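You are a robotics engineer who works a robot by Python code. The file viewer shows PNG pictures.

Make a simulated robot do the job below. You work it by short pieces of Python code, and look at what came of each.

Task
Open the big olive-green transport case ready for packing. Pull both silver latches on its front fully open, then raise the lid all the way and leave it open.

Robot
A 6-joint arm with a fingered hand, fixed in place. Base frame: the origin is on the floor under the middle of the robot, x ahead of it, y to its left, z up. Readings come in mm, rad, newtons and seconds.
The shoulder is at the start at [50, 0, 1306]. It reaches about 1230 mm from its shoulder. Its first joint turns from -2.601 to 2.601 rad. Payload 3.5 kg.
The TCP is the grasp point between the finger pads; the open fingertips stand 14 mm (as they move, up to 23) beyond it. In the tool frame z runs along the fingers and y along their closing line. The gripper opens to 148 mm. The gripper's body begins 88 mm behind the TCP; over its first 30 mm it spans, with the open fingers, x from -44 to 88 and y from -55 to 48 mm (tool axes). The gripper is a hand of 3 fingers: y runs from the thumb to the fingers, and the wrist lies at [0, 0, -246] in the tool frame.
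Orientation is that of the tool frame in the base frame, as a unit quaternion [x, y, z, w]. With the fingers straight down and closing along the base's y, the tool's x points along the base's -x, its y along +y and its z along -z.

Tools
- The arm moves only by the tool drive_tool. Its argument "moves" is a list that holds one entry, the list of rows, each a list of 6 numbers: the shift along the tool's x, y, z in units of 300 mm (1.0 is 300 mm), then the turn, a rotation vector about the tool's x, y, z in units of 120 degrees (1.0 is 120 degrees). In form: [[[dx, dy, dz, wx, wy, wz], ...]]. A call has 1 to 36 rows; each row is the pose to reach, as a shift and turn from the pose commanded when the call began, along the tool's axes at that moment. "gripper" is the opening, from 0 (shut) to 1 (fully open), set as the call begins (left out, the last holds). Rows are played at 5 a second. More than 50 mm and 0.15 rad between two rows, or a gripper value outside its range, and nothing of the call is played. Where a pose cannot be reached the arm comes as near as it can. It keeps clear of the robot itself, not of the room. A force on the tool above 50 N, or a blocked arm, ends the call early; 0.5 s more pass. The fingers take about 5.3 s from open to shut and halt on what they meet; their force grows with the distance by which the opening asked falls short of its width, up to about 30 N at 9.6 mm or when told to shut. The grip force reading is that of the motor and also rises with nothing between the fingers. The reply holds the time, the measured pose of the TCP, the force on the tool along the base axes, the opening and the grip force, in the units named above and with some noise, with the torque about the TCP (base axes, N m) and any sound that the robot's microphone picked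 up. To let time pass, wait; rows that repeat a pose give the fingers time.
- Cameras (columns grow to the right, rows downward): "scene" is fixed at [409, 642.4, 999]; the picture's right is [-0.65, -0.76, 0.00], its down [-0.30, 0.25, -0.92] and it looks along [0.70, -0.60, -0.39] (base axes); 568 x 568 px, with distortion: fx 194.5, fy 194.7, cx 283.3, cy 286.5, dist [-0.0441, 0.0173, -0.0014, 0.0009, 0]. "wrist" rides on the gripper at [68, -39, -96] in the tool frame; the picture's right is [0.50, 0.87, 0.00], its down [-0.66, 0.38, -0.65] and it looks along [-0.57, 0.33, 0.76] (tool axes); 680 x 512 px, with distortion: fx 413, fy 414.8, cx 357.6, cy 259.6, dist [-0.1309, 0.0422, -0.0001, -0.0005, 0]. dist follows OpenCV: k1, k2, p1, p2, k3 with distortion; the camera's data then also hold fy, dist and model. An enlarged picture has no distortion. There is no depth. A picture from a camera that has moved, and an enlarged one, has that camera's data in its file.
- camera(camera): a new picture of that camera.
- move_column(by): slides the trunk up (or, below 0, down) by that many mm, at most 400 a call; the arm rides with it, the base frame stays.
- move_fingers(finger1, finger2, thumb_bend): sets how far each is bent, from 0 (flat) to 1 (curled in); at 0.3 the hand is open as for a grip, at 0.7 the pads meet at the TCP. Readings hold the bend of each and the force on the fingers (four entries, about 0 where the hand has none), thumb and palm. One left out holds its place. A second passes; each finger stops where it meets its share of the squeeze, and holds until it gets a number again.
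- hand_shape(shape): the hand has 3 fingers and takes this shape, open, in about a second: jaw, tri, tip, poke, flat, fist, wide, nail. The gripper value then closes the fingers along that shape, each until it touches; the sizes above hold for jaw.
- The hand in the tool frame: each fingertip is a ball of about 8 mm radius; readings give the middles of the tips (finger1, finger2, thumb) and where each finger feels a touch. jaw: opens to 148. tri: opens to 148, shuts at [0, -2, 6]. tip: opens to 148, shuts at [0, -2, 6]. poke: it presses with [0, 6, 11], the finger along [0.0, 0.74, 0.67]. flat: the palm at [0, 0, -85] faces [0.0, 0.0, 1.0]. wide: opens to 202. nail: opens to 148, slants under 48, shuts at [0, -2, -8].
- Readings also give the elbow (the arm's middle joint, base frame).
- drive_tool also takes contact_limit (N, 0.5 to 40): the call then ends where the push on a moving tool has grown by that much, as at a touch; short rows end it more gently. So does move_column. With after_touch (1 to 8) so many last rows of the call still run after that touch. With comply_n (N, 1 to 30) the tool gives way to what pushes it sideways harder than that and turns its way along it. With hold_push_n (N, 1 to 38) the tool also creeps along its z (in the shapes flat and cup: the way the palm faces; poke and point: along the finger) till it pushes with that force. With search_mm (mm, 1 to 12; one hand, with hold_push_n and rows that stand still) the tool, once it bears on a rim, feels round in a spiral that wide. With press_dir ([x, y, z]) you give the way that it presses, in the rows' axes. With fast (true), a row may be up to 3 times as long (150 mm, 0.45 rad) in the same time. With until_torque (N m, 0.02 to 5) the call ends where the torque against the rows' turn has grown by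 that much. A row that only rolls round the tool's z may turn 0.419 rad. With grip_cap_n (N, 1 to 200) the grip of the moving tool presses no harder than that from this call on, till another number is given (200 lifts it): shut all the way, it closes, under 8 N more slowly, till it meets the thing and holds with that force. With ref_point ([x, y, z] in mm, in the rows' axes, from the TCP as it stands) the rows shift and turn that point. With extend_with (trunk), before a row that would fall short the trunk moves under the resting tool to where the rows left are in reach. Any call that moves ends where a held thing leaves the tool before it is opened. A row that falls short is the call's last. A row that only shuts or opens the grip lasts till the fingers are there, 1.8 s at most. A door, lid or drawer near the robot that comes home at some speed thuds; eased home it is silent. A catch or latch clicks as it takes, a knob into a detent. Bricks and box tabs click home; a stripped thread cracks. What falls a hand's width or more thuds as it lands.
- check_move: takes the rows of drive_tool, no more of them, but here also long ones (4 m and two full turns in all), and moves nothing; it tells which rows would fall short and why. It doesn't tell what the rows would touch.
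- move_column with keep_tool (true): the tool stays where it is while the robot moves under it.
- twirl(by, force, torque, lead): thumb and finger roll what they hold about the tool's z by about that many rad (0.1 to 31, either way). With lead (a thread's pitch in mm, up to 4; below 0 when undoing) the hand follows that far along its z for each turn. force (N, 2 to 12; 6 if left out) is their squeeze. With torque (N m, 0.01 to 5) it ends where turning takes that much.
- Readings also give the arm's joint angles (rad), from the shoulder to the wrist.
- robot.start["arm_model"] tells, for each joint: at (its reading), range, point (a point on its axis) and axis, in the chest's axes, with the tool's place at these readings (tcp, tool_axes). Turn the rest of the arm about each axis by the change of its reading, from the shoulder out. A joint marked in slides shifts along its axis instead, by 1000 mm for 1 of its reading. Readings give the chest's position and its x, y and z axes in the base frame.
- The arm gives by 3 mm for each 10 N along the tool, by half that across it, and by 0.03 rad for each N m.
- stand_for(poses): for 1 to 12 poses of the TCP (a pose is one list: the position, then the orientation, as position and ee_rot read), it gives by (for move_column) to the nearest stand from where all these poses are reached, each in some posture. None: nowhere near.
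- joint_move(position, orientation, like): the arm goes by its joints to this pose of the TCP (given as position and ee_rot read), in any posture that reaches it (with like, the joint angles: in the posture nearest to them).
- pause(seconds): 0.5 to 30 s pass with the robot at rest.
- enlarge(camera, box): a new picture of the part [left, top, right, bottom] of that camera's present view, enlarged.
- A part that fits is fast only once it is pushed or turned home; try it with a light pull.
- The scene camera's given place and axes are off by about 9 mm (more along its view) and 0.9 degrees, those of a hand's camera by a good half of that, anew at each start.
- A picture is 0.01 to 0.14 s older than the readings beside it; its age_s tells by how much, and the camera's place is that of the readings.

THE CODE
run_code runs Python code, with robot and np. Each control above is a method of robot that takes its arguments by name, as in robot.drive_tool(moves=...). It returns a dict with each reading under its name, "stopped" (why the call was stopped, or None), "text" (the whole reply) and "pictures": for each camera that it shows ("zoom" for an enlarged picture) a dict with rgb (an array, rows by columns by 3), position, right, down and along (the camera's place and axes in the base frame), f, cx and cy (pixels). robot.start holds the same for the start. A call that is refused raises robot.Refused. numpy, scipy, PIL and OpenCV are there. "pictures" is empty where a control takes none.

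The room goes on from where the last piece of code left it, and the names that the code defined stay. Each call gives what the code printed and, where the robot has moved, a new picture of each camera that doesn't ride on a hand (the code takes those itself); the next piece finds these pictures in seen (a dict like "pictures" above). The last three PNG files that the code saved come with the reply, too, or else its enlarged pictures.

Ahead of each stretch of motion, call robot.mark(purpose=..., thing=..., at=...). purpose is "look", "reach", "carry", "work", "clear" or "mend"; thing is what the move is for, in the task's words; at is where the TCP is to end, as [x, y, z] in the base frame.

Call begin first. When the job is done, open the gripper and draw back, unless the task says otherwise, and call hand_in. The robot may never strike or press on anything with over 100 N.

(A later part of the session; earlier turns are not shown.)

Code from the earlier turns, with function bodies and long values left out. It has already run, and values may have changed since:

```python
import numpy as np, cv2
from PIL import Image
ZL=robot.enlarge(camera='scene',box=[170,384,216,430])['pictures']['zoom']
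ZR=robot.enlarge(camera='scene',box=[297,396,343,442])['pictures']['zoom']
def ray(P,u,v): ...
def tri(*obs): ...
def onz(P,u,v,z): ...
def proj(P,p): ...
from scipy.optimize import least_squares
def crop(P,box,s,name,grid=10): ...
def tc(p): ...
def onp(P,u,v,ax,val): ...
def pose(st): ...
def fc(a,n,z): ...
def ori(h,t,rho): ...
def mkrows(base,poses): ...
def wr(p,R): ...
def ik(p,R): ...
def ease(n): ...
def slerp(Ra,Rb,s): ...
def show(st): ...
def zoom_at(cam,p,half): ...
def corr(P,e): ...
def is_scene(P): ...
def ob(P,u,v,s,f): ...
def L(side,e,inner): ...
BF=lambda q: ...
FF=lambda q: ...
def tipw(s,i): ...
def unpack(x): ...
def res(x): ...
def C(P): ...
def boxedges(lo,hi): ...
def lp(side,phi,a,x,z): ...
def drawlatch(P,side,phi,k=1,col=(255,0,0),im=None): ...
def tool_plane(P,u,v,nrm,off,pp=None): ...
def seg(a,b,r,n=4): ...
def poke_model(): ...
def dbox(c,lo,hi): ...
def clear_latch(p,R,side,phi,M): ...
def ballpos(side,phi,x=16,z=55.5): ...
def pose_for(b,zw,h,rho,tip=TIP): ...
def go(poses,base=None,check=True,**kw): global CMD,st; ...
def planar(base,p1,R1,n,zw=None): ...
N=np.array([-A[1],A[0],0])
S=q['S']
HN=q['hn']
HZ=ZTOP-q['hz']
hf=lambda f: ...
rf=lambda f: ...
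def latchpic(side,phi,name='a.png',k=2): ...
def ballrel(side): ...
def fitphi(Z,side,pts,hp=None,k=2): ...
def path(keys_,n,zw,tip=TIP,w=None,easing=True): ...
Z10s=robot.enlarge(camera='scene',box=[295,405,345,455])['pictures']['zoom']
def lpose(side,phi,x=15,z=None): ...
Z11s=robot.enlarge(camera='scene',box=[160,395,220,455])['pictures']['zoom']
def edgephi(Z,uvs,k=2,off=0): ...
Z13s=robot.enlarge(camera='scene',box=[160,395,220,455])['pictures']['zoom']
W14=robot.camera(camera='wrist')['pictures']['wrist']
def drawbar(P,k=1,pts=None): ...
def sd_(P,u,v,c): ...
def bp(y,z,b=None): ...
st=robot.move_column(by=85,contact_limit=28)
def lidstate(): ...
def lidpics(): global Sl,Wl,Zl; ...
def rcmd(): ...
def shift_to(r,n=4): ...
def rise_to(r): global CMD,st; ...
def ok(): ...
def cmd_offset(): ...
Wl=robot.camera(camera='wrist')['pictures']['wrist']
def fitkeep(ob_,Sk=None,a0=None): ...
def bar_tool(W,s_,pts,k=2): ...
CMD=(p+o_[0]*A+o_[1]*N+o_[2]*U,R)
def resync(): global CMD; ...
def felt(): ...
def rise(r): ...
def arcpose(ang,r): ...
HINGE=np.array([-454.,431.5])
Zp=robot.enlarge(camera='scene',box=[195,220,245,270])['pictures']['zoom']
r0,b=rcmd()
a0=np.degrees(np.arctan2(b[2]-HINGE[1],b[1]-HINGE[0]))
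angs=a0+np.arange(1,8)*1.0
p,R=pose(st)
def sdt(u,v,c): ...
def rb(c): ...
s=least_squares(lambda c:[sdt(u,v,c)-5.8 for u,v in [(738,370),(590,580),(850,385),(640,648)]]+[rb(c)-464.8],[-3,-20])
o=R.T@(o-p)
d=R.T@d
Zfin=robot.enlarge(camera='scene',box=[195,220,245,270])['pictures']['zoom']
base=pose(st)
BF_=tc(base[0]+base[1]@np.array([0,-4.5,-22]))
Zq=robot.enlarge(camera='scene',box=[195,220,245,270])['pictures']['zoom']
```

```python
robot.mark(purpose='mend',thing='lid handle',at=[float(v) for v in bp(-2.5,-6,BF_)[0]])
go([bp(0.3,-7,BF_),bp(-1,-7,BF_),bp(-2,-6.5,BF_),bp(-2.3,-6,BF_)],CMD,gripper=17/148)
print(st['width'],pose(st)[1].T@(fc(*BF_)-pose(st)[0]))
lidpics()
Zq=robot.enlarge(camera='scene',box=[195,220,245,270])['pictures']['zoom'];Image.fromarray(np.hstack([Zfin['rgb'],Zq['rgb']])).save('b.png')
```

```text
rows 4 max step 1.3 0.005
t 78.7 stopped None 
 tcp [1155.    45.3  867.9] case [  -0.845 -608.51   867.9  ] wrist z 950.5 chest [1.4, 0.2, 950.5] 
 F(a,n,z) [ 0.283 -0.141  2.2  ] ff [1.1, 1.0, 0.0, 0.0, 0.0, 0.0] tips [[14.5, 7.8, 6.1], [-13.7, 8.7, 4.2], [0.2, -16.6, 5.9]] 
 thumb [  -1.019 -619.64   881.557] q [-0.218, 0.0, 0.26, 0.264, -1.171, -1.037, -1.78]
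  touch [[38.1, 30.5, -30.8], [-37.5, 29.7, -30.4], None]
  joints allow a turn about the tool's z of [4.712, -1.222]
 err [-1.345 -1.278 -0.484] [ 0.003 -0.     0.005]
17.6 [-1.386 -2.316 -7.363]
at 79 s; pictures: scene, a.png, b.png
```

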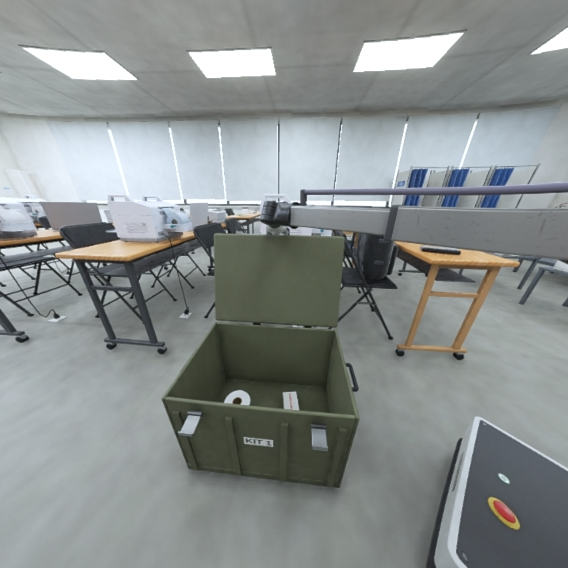

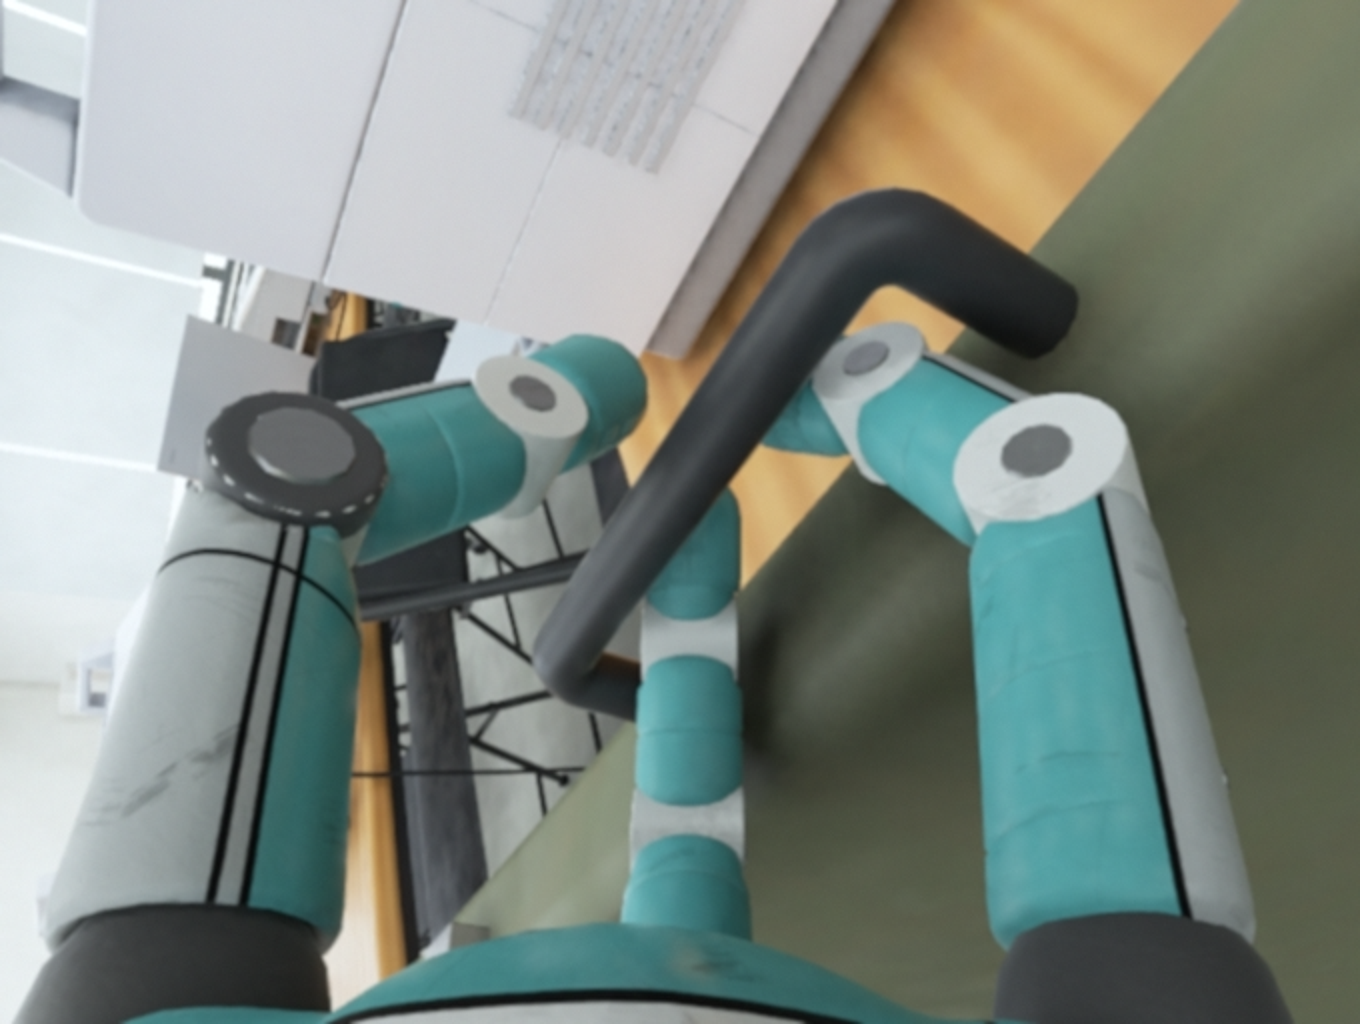

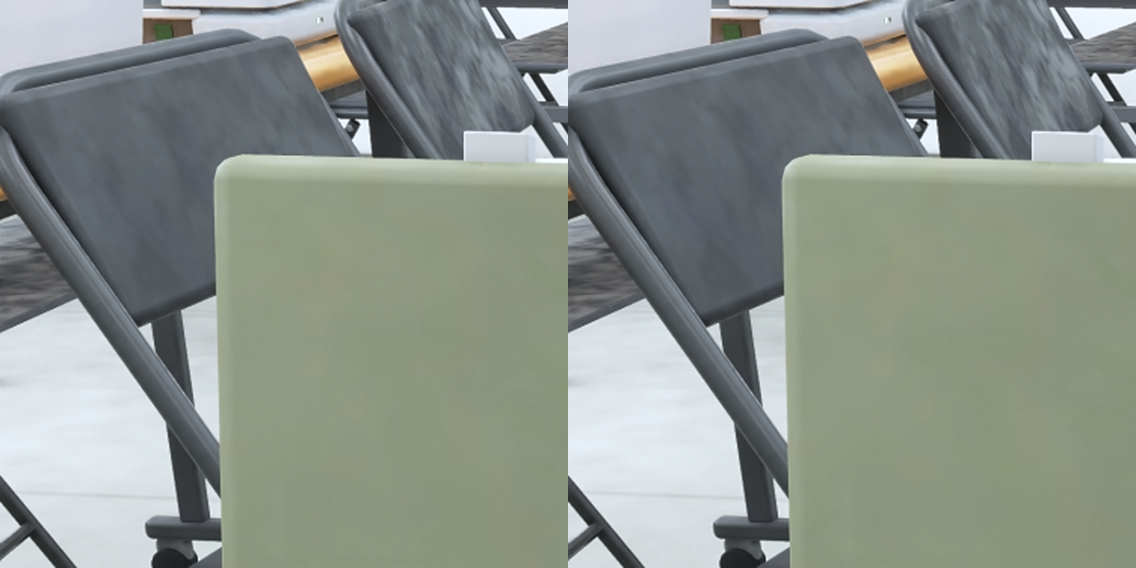

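```python
poses=[bp(y,z,BF_) for y,z in [(-1,-3.5),(-0.4,-0.5),(-0.1,3),(0,7),(0,13),(0,22),(0,34)]]
p1,R1=poses[-1]
steps=np.array([15,18,21,23,25,25,25,25,23,20,16,12,8,4,2.])
poses+=[(p1+N*d,R1) for d in np.cumsum(steps)]
robot.mark(purpose='clear',thing='case lid',at=[float(v) for v in poses[-1][0]])
go(poses,CMD,gripper=1.0);print(st['text'])
lidpics()
Zq=robot.enlarge(camera='scene',box=[195,220,245,270])['pictures']['zoom']
Ln=robot.enlarge(camera='scene',box=[295,405,345,455])['pictures']['zoom'];Lf=robot.enlarge(camera='scene',box=[160,395,220,455])['pictures']['zoom']
Image.fromarray(np.vstack([np.hstack([Zfin['rgb'],Zq['rgb']]),np.hstack([drawlatch(Lf,1,92),drawlatch(Ln,-1,92)])])).save('c.png')
```

```text
rows 22 max step 25.0 0.013
t 83.6 stopped None 
 tcp [942.5 258.9 883. ] case [  -0.934 -307.211  883.   ] wrist z 951.8 chest [1.5, 0.2, 950.5] 
 F(a,n,z) [0.847 0.427 0.1  ] ff [0.1, 0.0, 0.1, 0.0, 0.1, 0.0] tips [[71.0, 41.3, 5.4], [-71.7, 41.4, 5.3], [0.1, -81.5, 6.3]] 
 thumb [  -0.765 -336.052  959.486] q [-0.531, 0.0, 0.199, 0.202, -1.279, -1.325, -1.644]
  joints allow a turn about the tool's z of [4.538, -1.222]
 err [-1.434  0.478  0.976] [-0.001  0.003  0.003]
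time_s: 83.6
position: [942.5, 258.9, 883.0]
ee_rot: [-0.307, 0.739, -0.555, 0.229]
wrist_force: [0.3, 0.9, 0.1]
moment: [-0.01, 0.0, 0.02]
width: 147.0
grip_force: 0.1
shape: jaw
bend: [0.3, 0.3, 0.28]
finger forces: [0.1, 0.0, 0.1, 0.0, 0.1, 0.0]
fingertips: [[71.0, 41.3, 5.4], [-71.7, 41.4, 5.3], [0.1, -81.5, 6.3]]
joint angles: [-0.531, 0.0, 0.199, 0.202, -1.279, -1.325, -1.644]
elbow: [690.1, 374.5, 949.1]
joints allow a turn about the tool's z of: [4.538, -1.222]
trunk travel left (down, up): [-466.0, 504.0]
chest position: [1.5, 0.2, 950.5]
chest axes: [[1.0, 0.0, 0.0], [0.0, 1.0, -0.0001], [0.0, 0.0001, 1.0]]
at 84 s; pictures: scene, a.png, b.png, c.png
```

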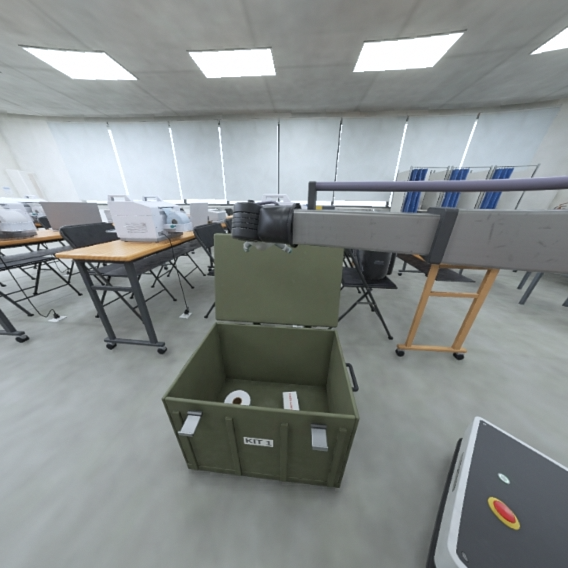

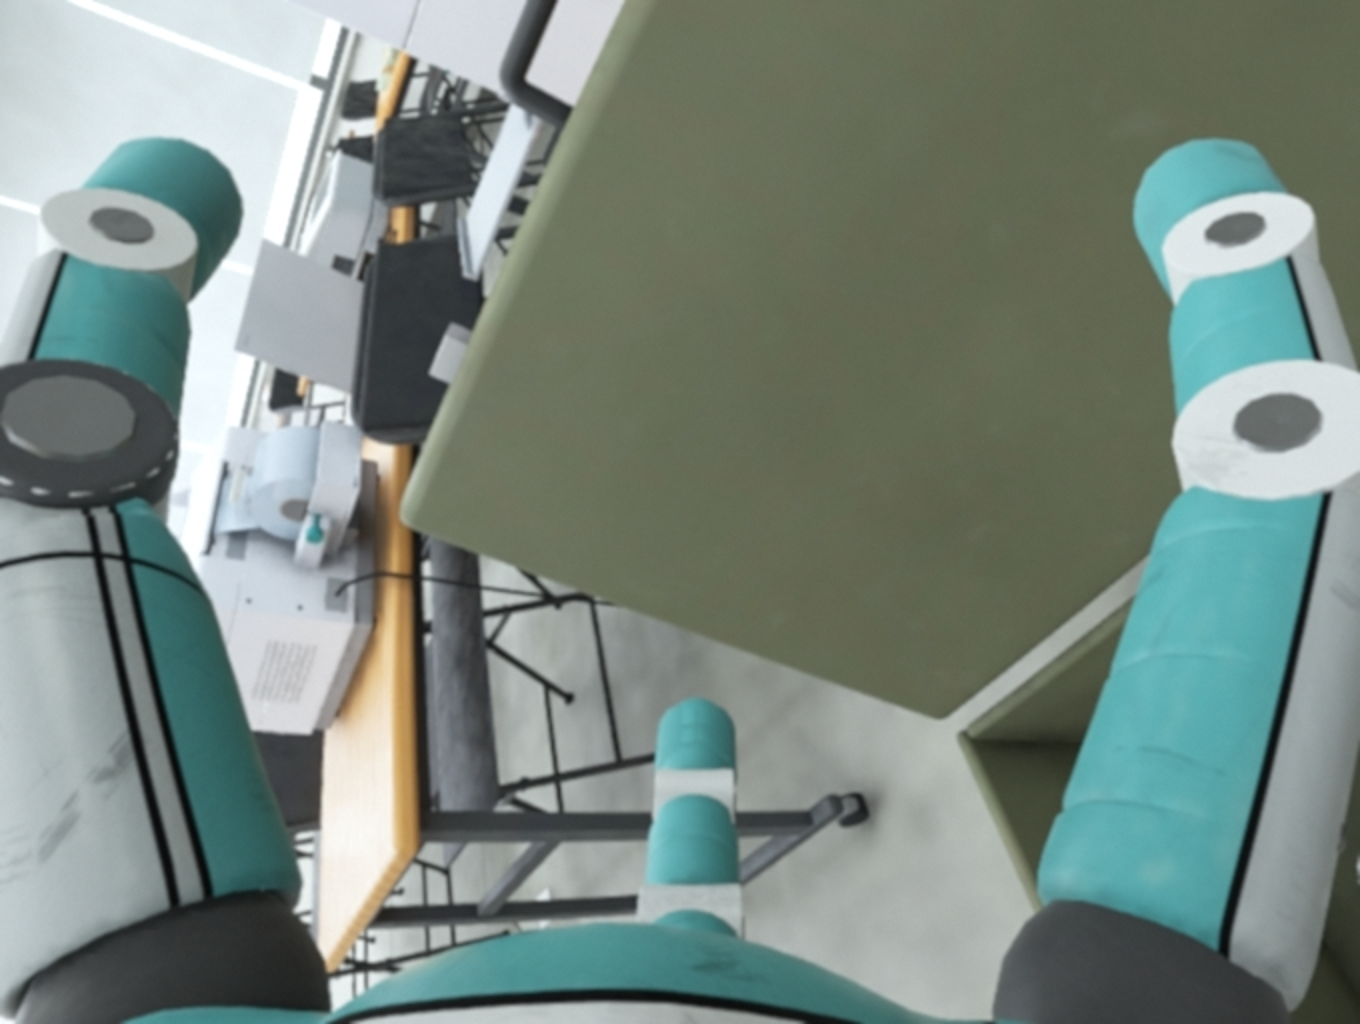

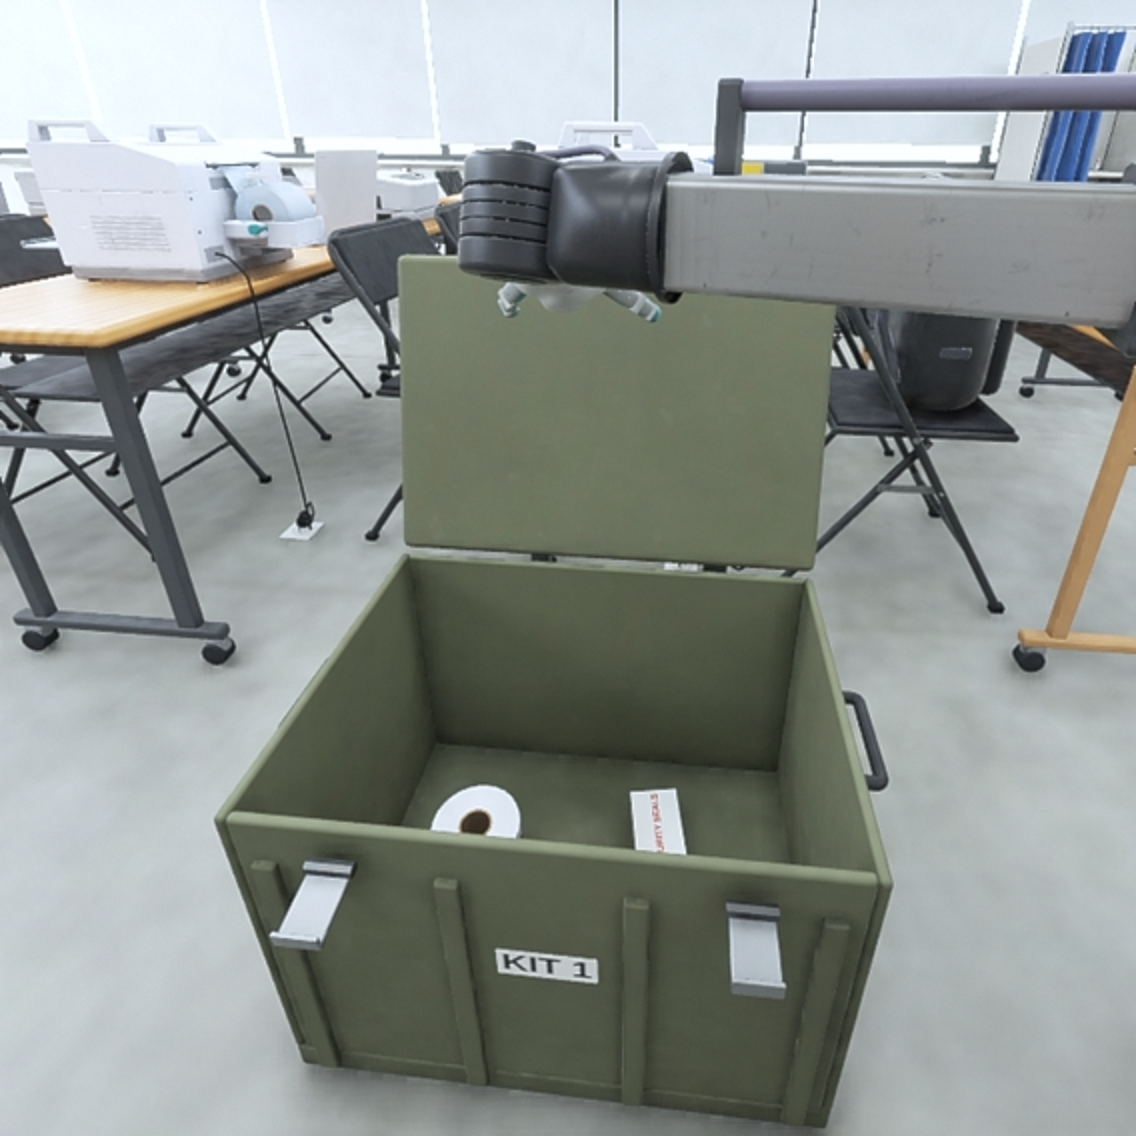

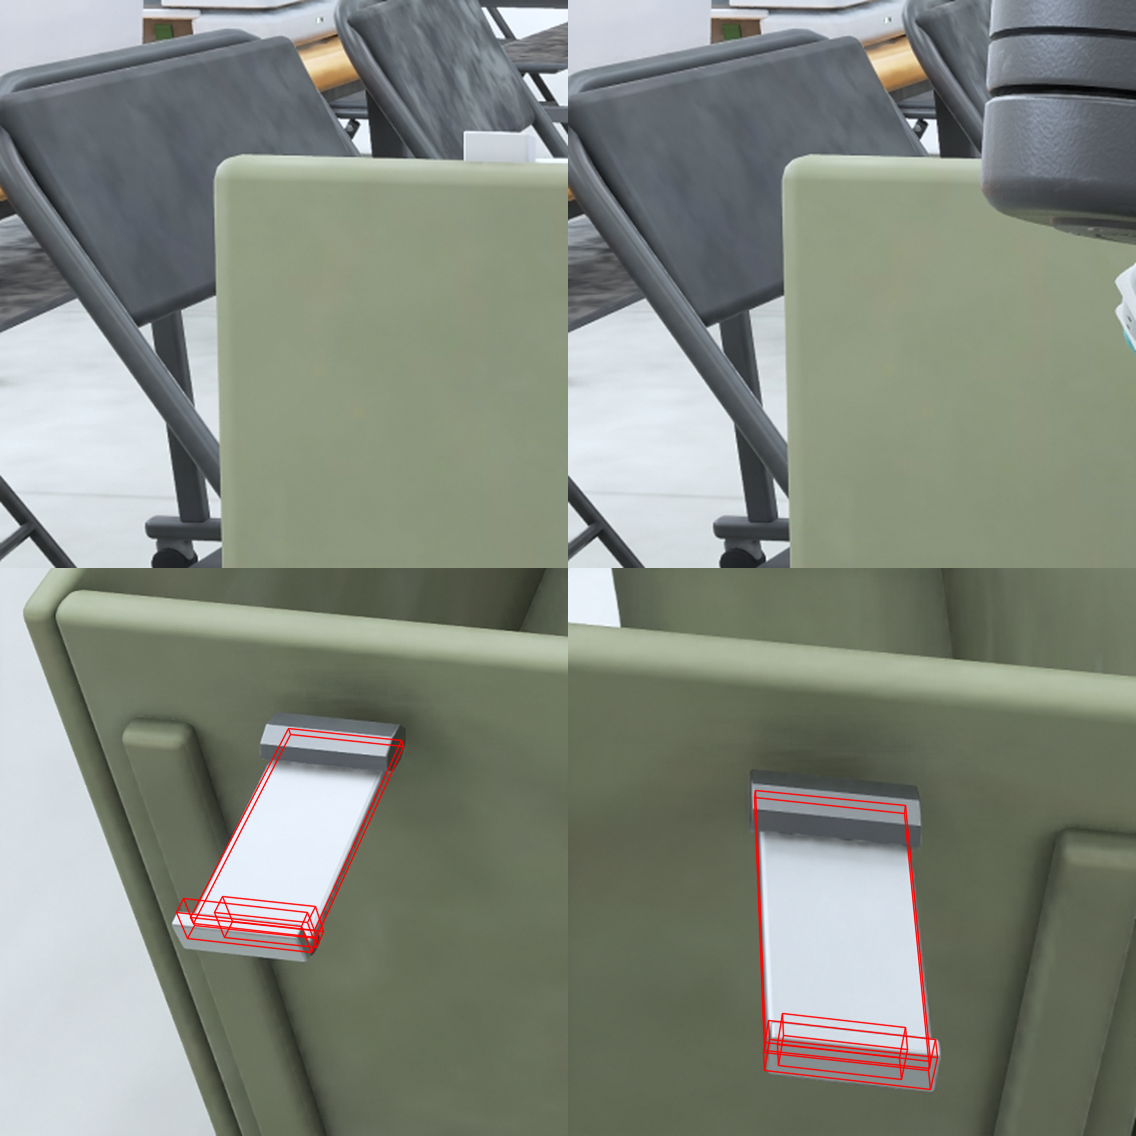

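```python
Lf2=robot.enlarge(camera='scene',box=[172,406,208,442])['pictures']['zoom']
Ln2=robot.enlarge(camera='scene',box=[302,419,338,455])['pictures']['zoom']
def overl(P,side,phi):
    im=drawlatch(P,side,phi,2)
    for a_ in (-21.7,21.7):
        pts=[proj(C(P),lp(side,phi,a_,8*np.cos(t),8*np.sin(t)))*2 for t in np.radians(np.arange(0,361,10))]
        cv2.polylines(im,[np.array(pts).astype(np.int32)],False,(255,255,0),1,cv2.LINE_AA)
    return im
Image.fromarray(overl(Lf2,1,92)).save('a.png');Image.fromarray(overl(Ln2,-1,92)).save('b.png')
Image.fromarray(drawlatch(W14,1,92,6)[1800:2550,1200:2000]).save('c.png')
```

```text
at 84 s; pictures: a.png, b.png, c.png
```

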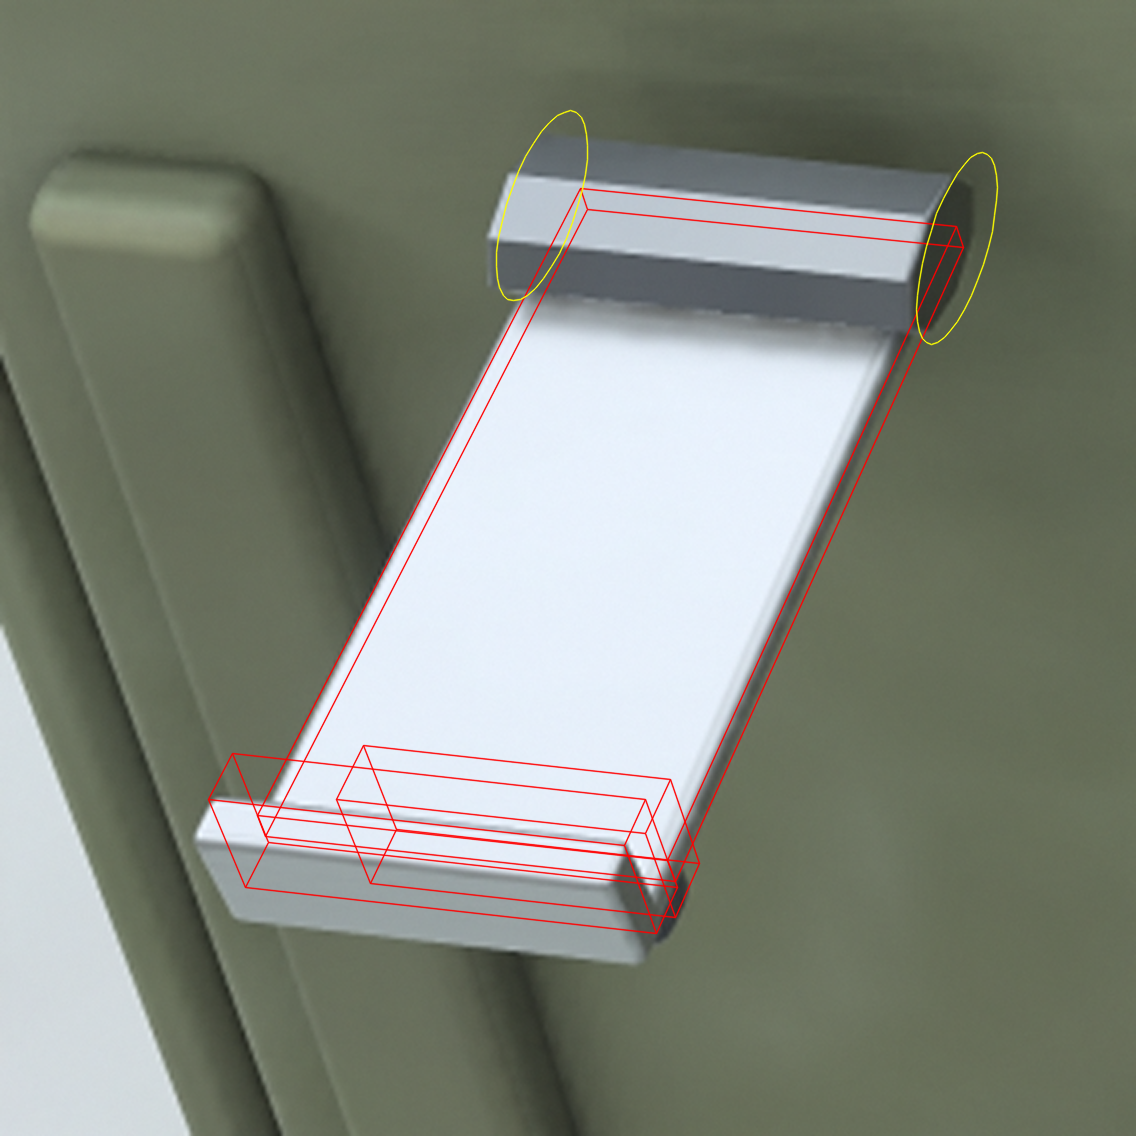

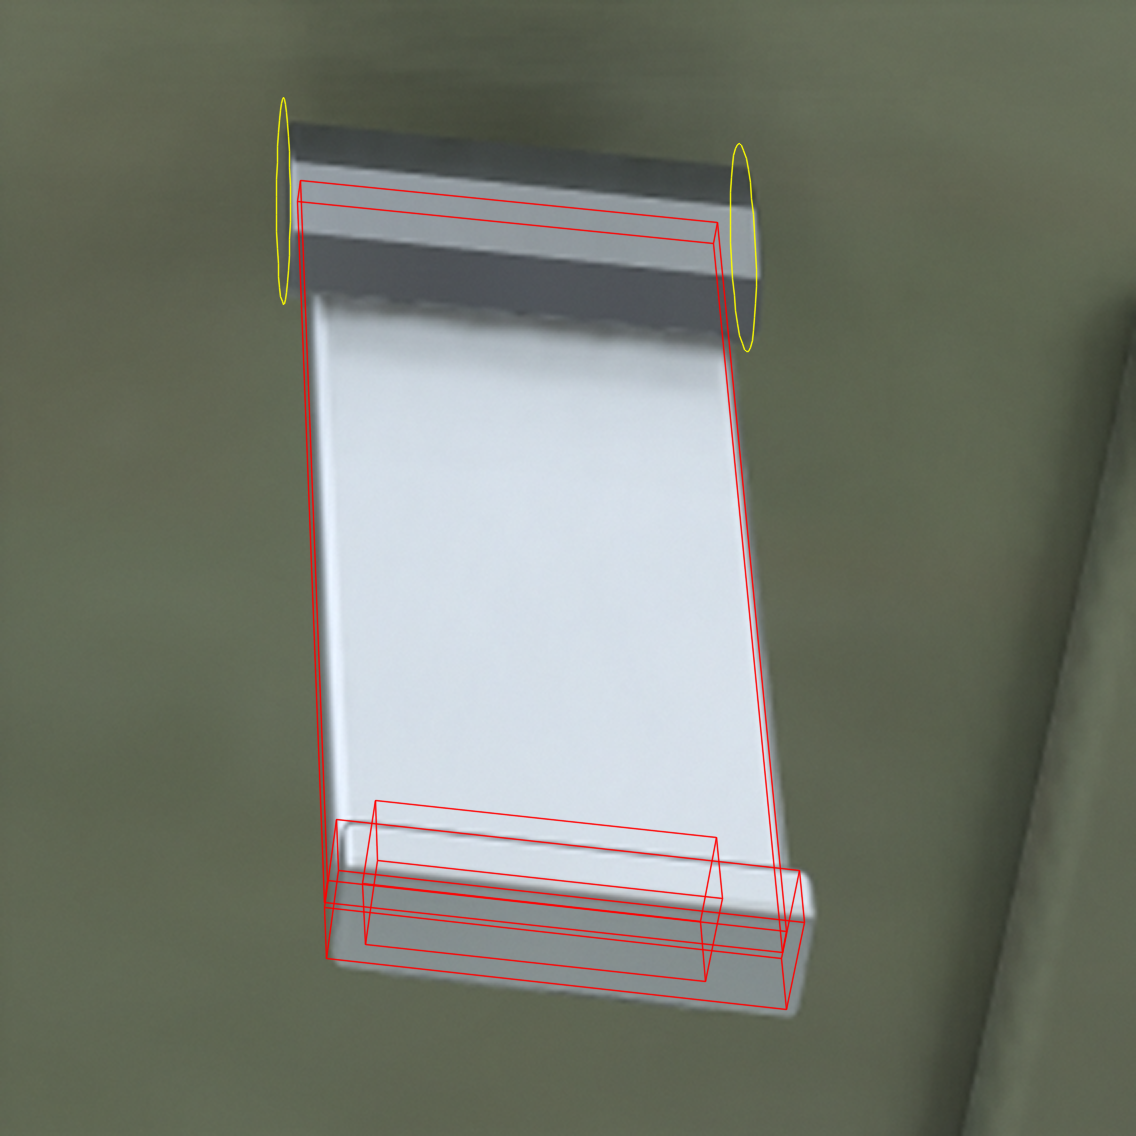

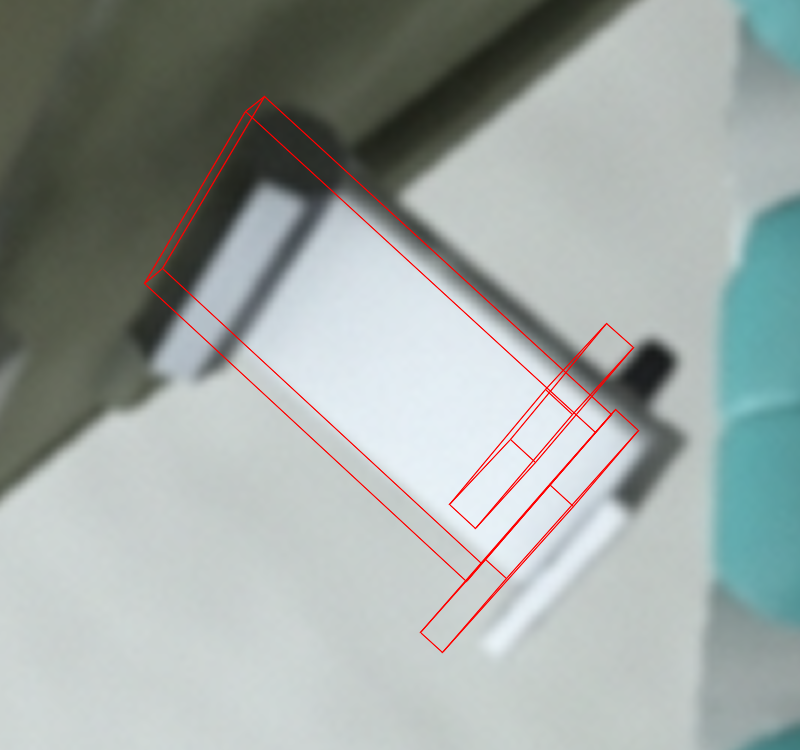

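```python
def rayang(P,u,v,k):
    o,d=ray(C(P),u/k,v/k);return np.arctan2(d[2],-(d@N))
cam=tc(C(Lf2)['position'])
def perp(P,u,v,k):
    o,d=ray(C(P),u/k,v/k);o=tc(o)[1:];d=np.array([d@N,d[2]]);d/=np.linalg.norm(d);w=o-[HN,HZ];return round(float(w[0]*-d[1]+w[1]*d[0]),2)
print('far ',[perp(Lf2,u,v,2) for u,v in [(750,153),(720,195),(700,258),(420,823),(400,861),(440,940)]])
print('near',[perp(Ln2,u,v,2) for u,v in [(520,143),(520,184),(520,254),(570,846),(570,892),(570,991)]])
for ph in (86,92,98,104):
    print(ph,[perp(Lf2,*proj(C(Lf2),lp(1,ph,0,x,z)),1) for x,z in [(-7.8,53.7),(-7.8,57.4),(6.6,57.4)]])
print('closed far',perp(ZL,292,177,1),perp(ZL,261,233,1),perp(ZL,300,389,1),' near',perp(ZR,281,183.5,1),perp(ZR,286,246,1),perp(ZR,265,405,1))
print('keepers',perp(Z13s,311,65,1),perp(Z10s,564,218.5,2))
print(fitphi(Lf2,1,[((19.8,-7.8,57.4),(193,840)),((-19.8,-7.8,57.4),(610,886)),((19.8,6.6,57.4),(233,919)),((-19.8,6.6,57.4),(642,966))],[((-21.7,0,0),(942,253))]))
print(fitphi(Ln2,-1,[((19.8,-7.8,57.4),(344,868)),((-19.8,-7.8,57.4),(817,918)),((19.8,6.6,57.4),(333,965)),((-19.8,6.6,57.4),(796,1017))],[((21.7,0,0),(287,205))]))
im=np.hstack([Z11s['rgb'][130:420,160:440],Z13s['rgb'][130:420,160:440],Lf['rgb'][130:420,160:440]])
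Image.fromarray(im).resize((1680,580),Image.BICUBIC).save('a.png')
im=np.hstack([Z10s['rgb'],Ln['rgb']]);Image.fromarray(im).save('b.png')
```

```text
far  [-5.97, -2.26, 3.03, 48.85, 51.78, 57.15]
near [-6.28, -3.08, 2.33, 45.32, 48.51, 55.29]
86 [42.06, 45.41, 53.02]
92 [45.57, 49.09, 55.19]
98 [48.51, 52.16, 56.72]
104 [50.86, 54.58, 57.58]
closed far -38.27 -25.21 7.0  near -38.17 -25.21 7.02
keepers -29.02 -28.7
(array([95.33 ,  1.17 ,  1.272,  0.28 ]), array([-0.1,  0. , -0.3,  0.1,  0.6, -0.6,  1.2, -0.9, -0.8,  1.5,  1.7,  1.8,  0.4]))
(array([90.159, -0.466,  0.662,  0.103]), array([ 0.6,  0.2, -1.3,  0.7,  0.2, -0.8, -0.2, -0.9,  0.5,  0.8, -0.7,  0.9,  0.1]))
at 84 s; pictures: a.png, b.png
```

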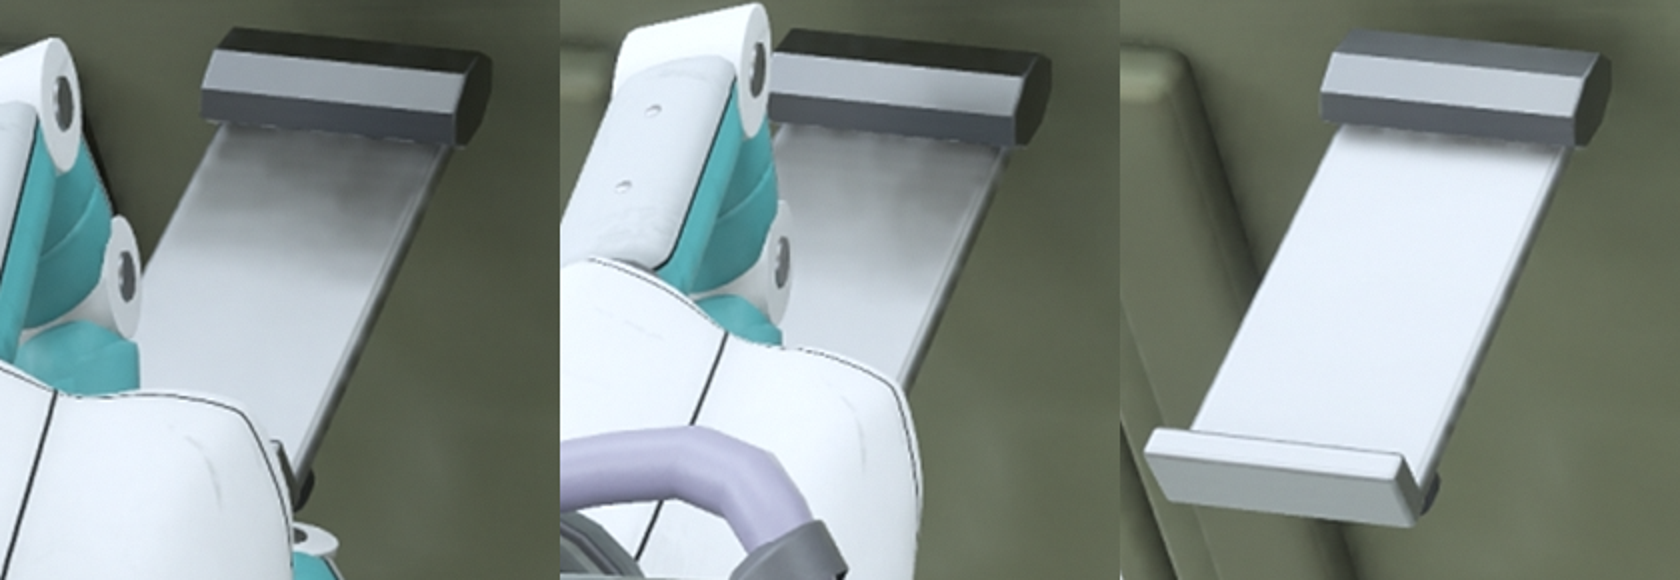

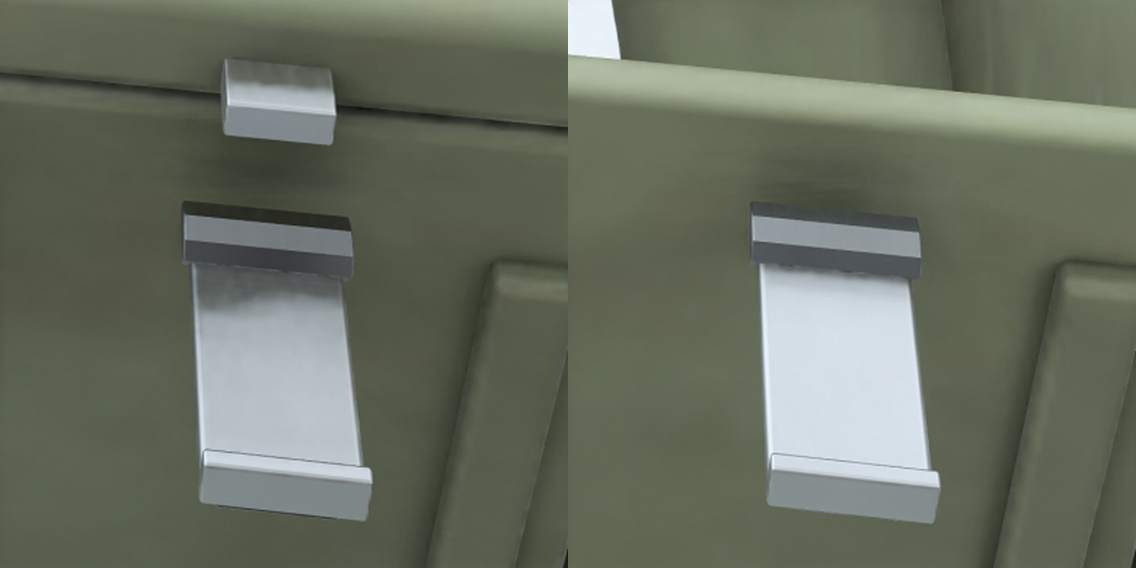

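```python
base=pose(st);zw=wr(*base)[2]
TP=np.array([0,0,5.])
R1=ori(0,20,0);p1=fc(-S-1,25,0)-R1@TP
robot.mark(purpose='mend',thing='near silver latch',at=[float(p1[0]),float(p1[1]),408.])
go(planar(base,p1,R1,24),base,gripper=0)
dz=420-tc(pose(st)[0]+pose(st)[1]@TP)[2]
st=robot.move_column(by=float(dz));show(st);print(st['width'],[tc(tipw(st,i)) for i in range(3)])
Z20=latchpic(-1,91.5)
Z20s=robot.enlarge(camera='scene',box=[280,385,360,465])['pictures']['zoom'];Image.fromarray(Z20s['rgb']).save('b.png')
```

```text
rows 24 max step 27.4 0.061
t 88.9 stopped None 
 tcp [577.1 363.1 720.1] case [-186.586   24.314  720.1  ] wrist z 951.0 chest [1.5, 0.2, 950.5] 
 F(a,n,z) [-1.06  -0.074 -0.7  ] ff [0.0, 0.0, 0.0, 0.0, 0.1, 0.0] tips [[7.7, 4.0, 6.3], [-8.7, 4.9, 6.2], [0.8, -11.9, 5.1]] 
 thumb [-187.399   11.386  719.414] q [-0.737, 0.0, 0.094, 0.098, -0.353, -1.559, -1.614]
  joints allow a turn about the tool's z of [4.538, -1.396]
 err [-0.378 -2.397 -0.534] [-0.003 -0.001 -0.001]
t 92.8 stopped None 
 tcp [576.8 363.2 423.8] case [-186.728   24.596  423.8  ] wrist z 654.7 chest [0.6, 0.3, 655.6] 
 F(a,n,z) [-0.283  0.141 -0.8  ] ff [0.0, 0.1, 0.1, 0.1, 0.0, 0.0] tips [[6.5, 3.3, 5.9], [-7.1, 2.4, 6.3], [0.4, -7.6, 6.5]] 
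 thumb [-187.142   15.222  420.317] q [-0.737, 0.0, 0.094, 0.098, -0.353, -1.559, -1.614]
0.0 [array([-193.236,   25.667,  417.133]), array([-179.637,   24.671,  417.049]), array([-187.142,   15.222,  420.317])]
at 93 s; pictures: scene, a.png, b.png
```

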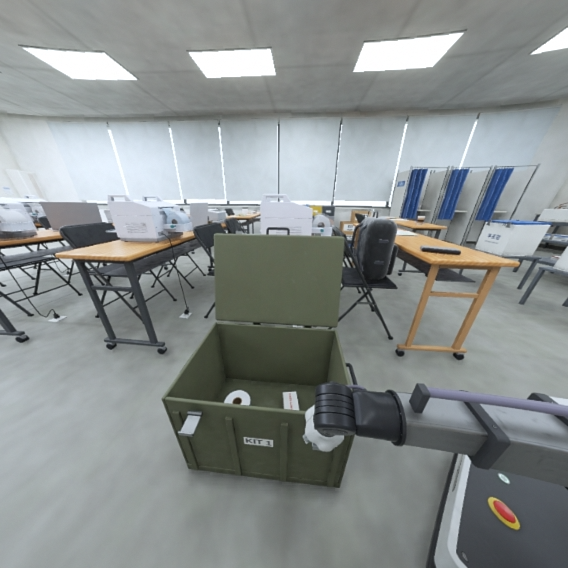

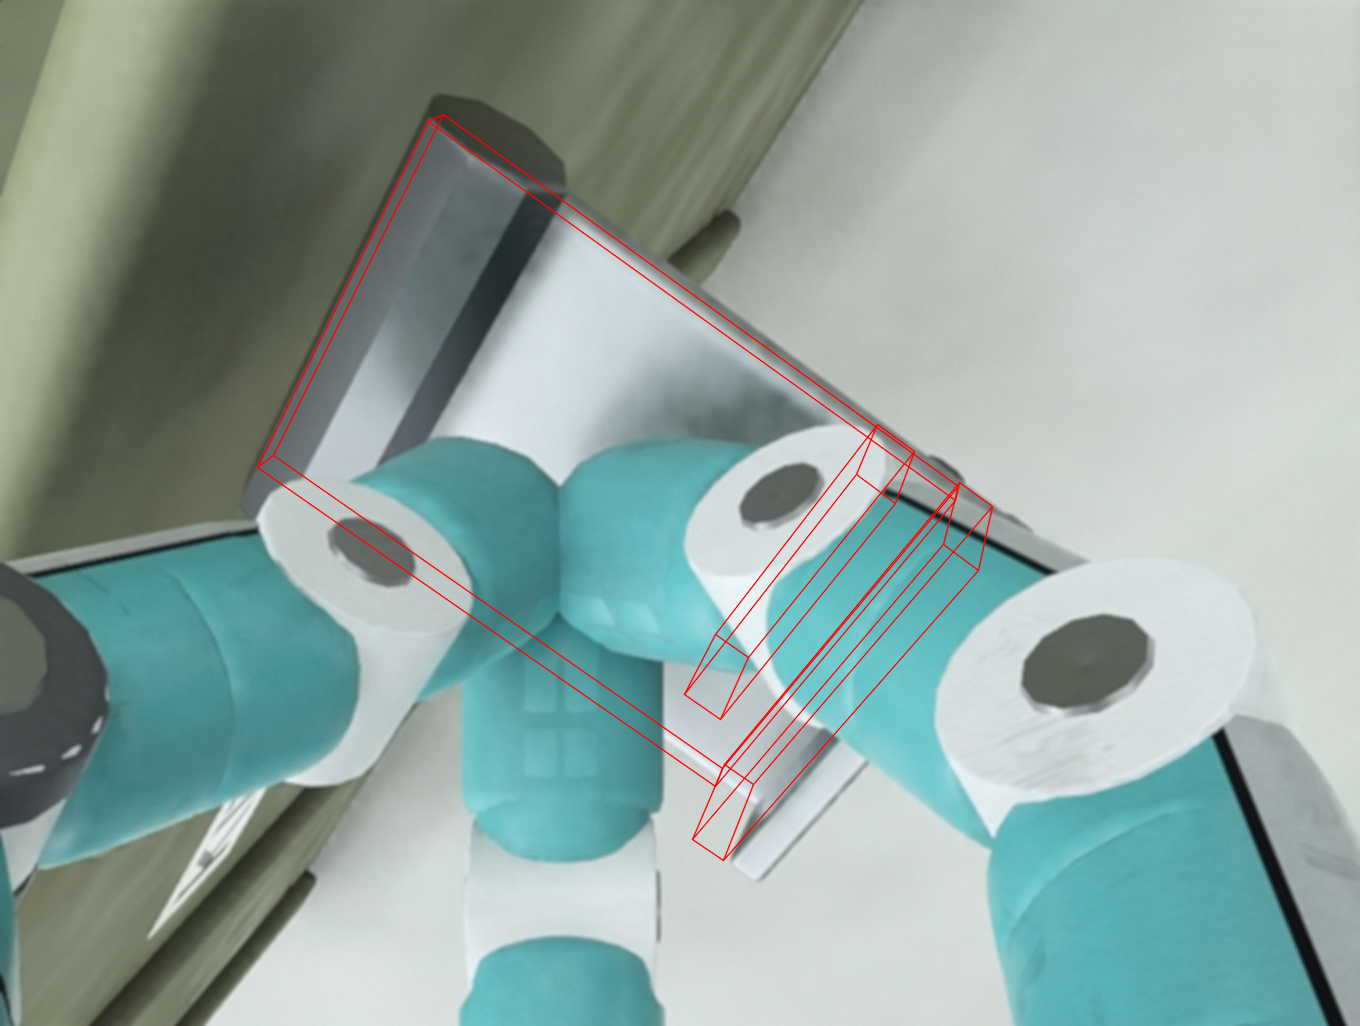

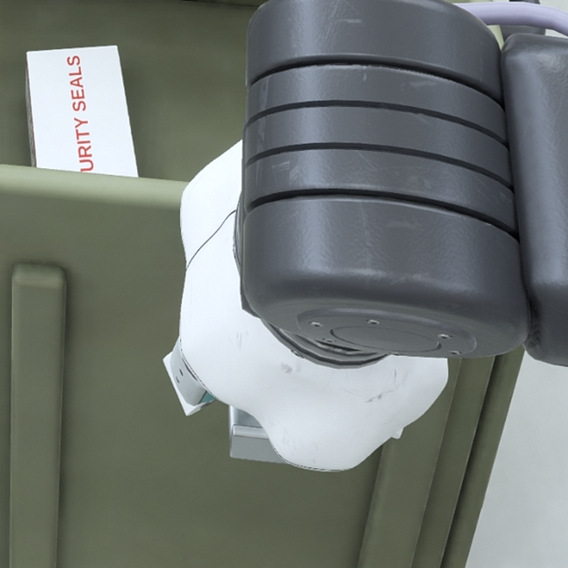

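```python
st=robot.move_column(by=-18,contact_limit=8);show(st);print([tc(tipw(st,i)) for i in range(3)])
Z21=latchpic(-1,97)
Z21s=robot.enlarge(camera='scene',box=[280,385,360,465])['pictures']['zoom'];Image.fromarray(np.hstack([Z20s['rgb'],Z21s['rgb']])).save('b.png')
```

```text
t 94.2 stopped the force on the tool changed by as much as was asked; the commanded pose is now the measured one 
 tcp [577.2 365.5 415.5] case [-184.823   25.945  415.5  ] wrist z 646.4 chest [0.5, 0.2, 645.6] 
 F(a,n,z) [0.28  1.132 2.8  ] ff [0.1, 0.0, 0.0, 0.0, 0.1, 0.0] tips [[5.9, 1.7, 5.7], [-6.7, 2.4, 6.1], [-0.1, -8.2, 6.3]] 
 thumb [-184.737   16.076  412.411] q [-0.737, 0.0, 0.094, 0.098, -0.353, -1.559, -1.614]
[array([-190.731,   25.583,  409.571]), array([-178.131,   26.089,  408.937]), array([-184.737,   16.076,  412.411])]
at 94 s; pictures: scene, a.png, b.png
```

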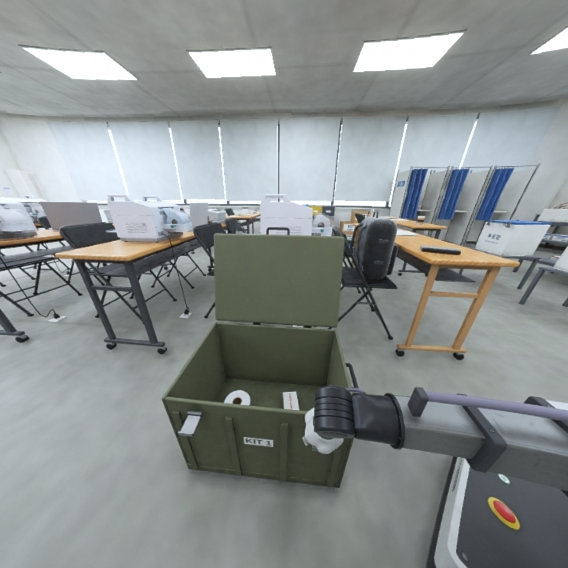

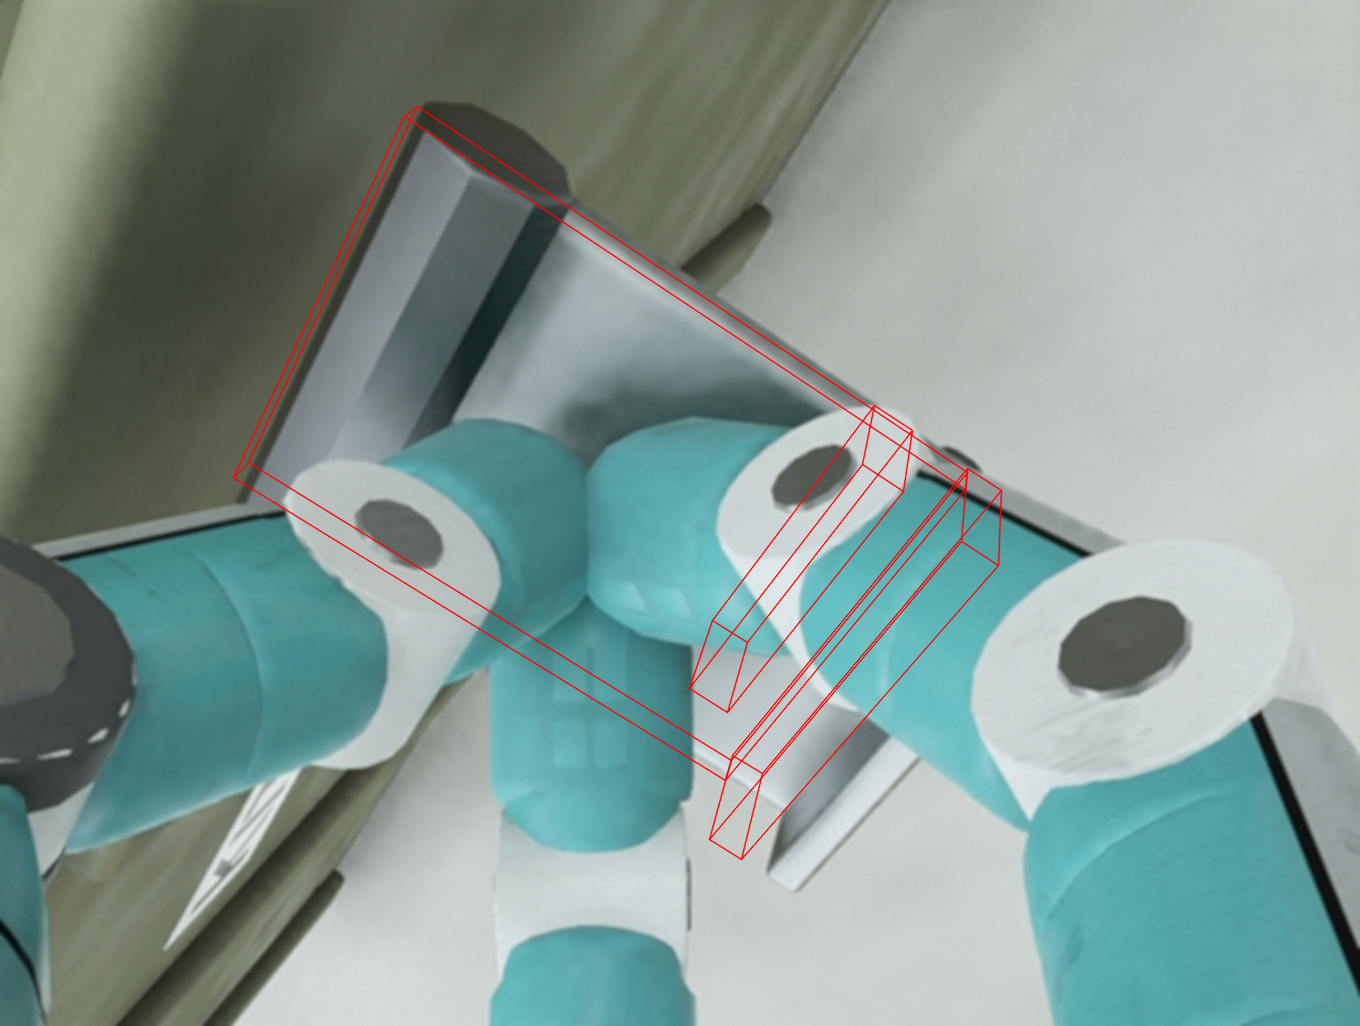

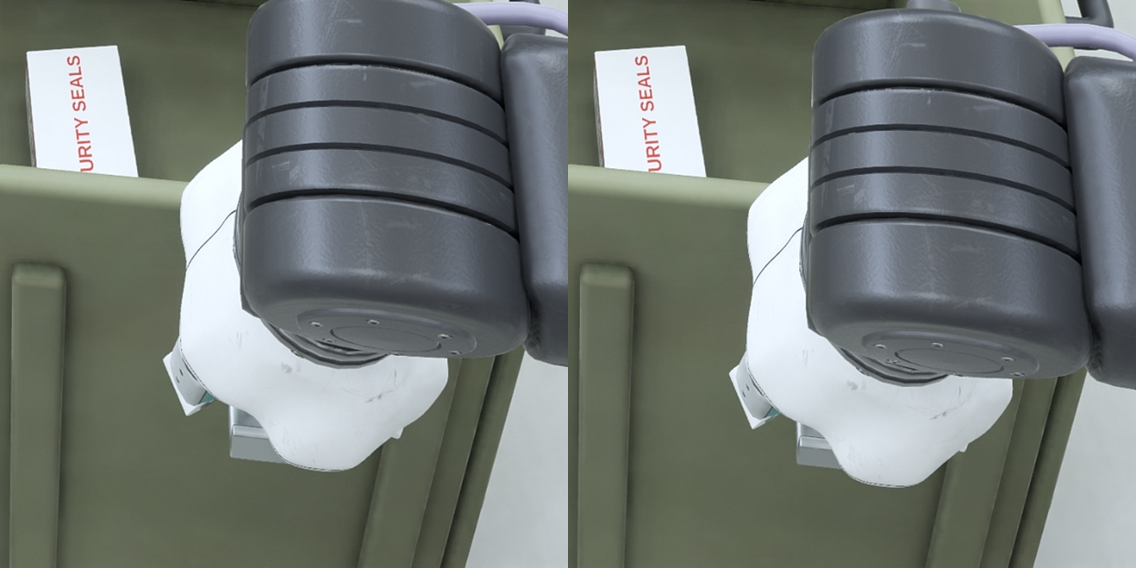

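```python
Ln3=robot.enlarge(camera='scene',box=[302,419,338,455])['pictures']['zoom']
Image.fromarray(overl(Ln3,-1,97.4)).save('a.png')
```

```text
at 94 s; pictures: a.png
```

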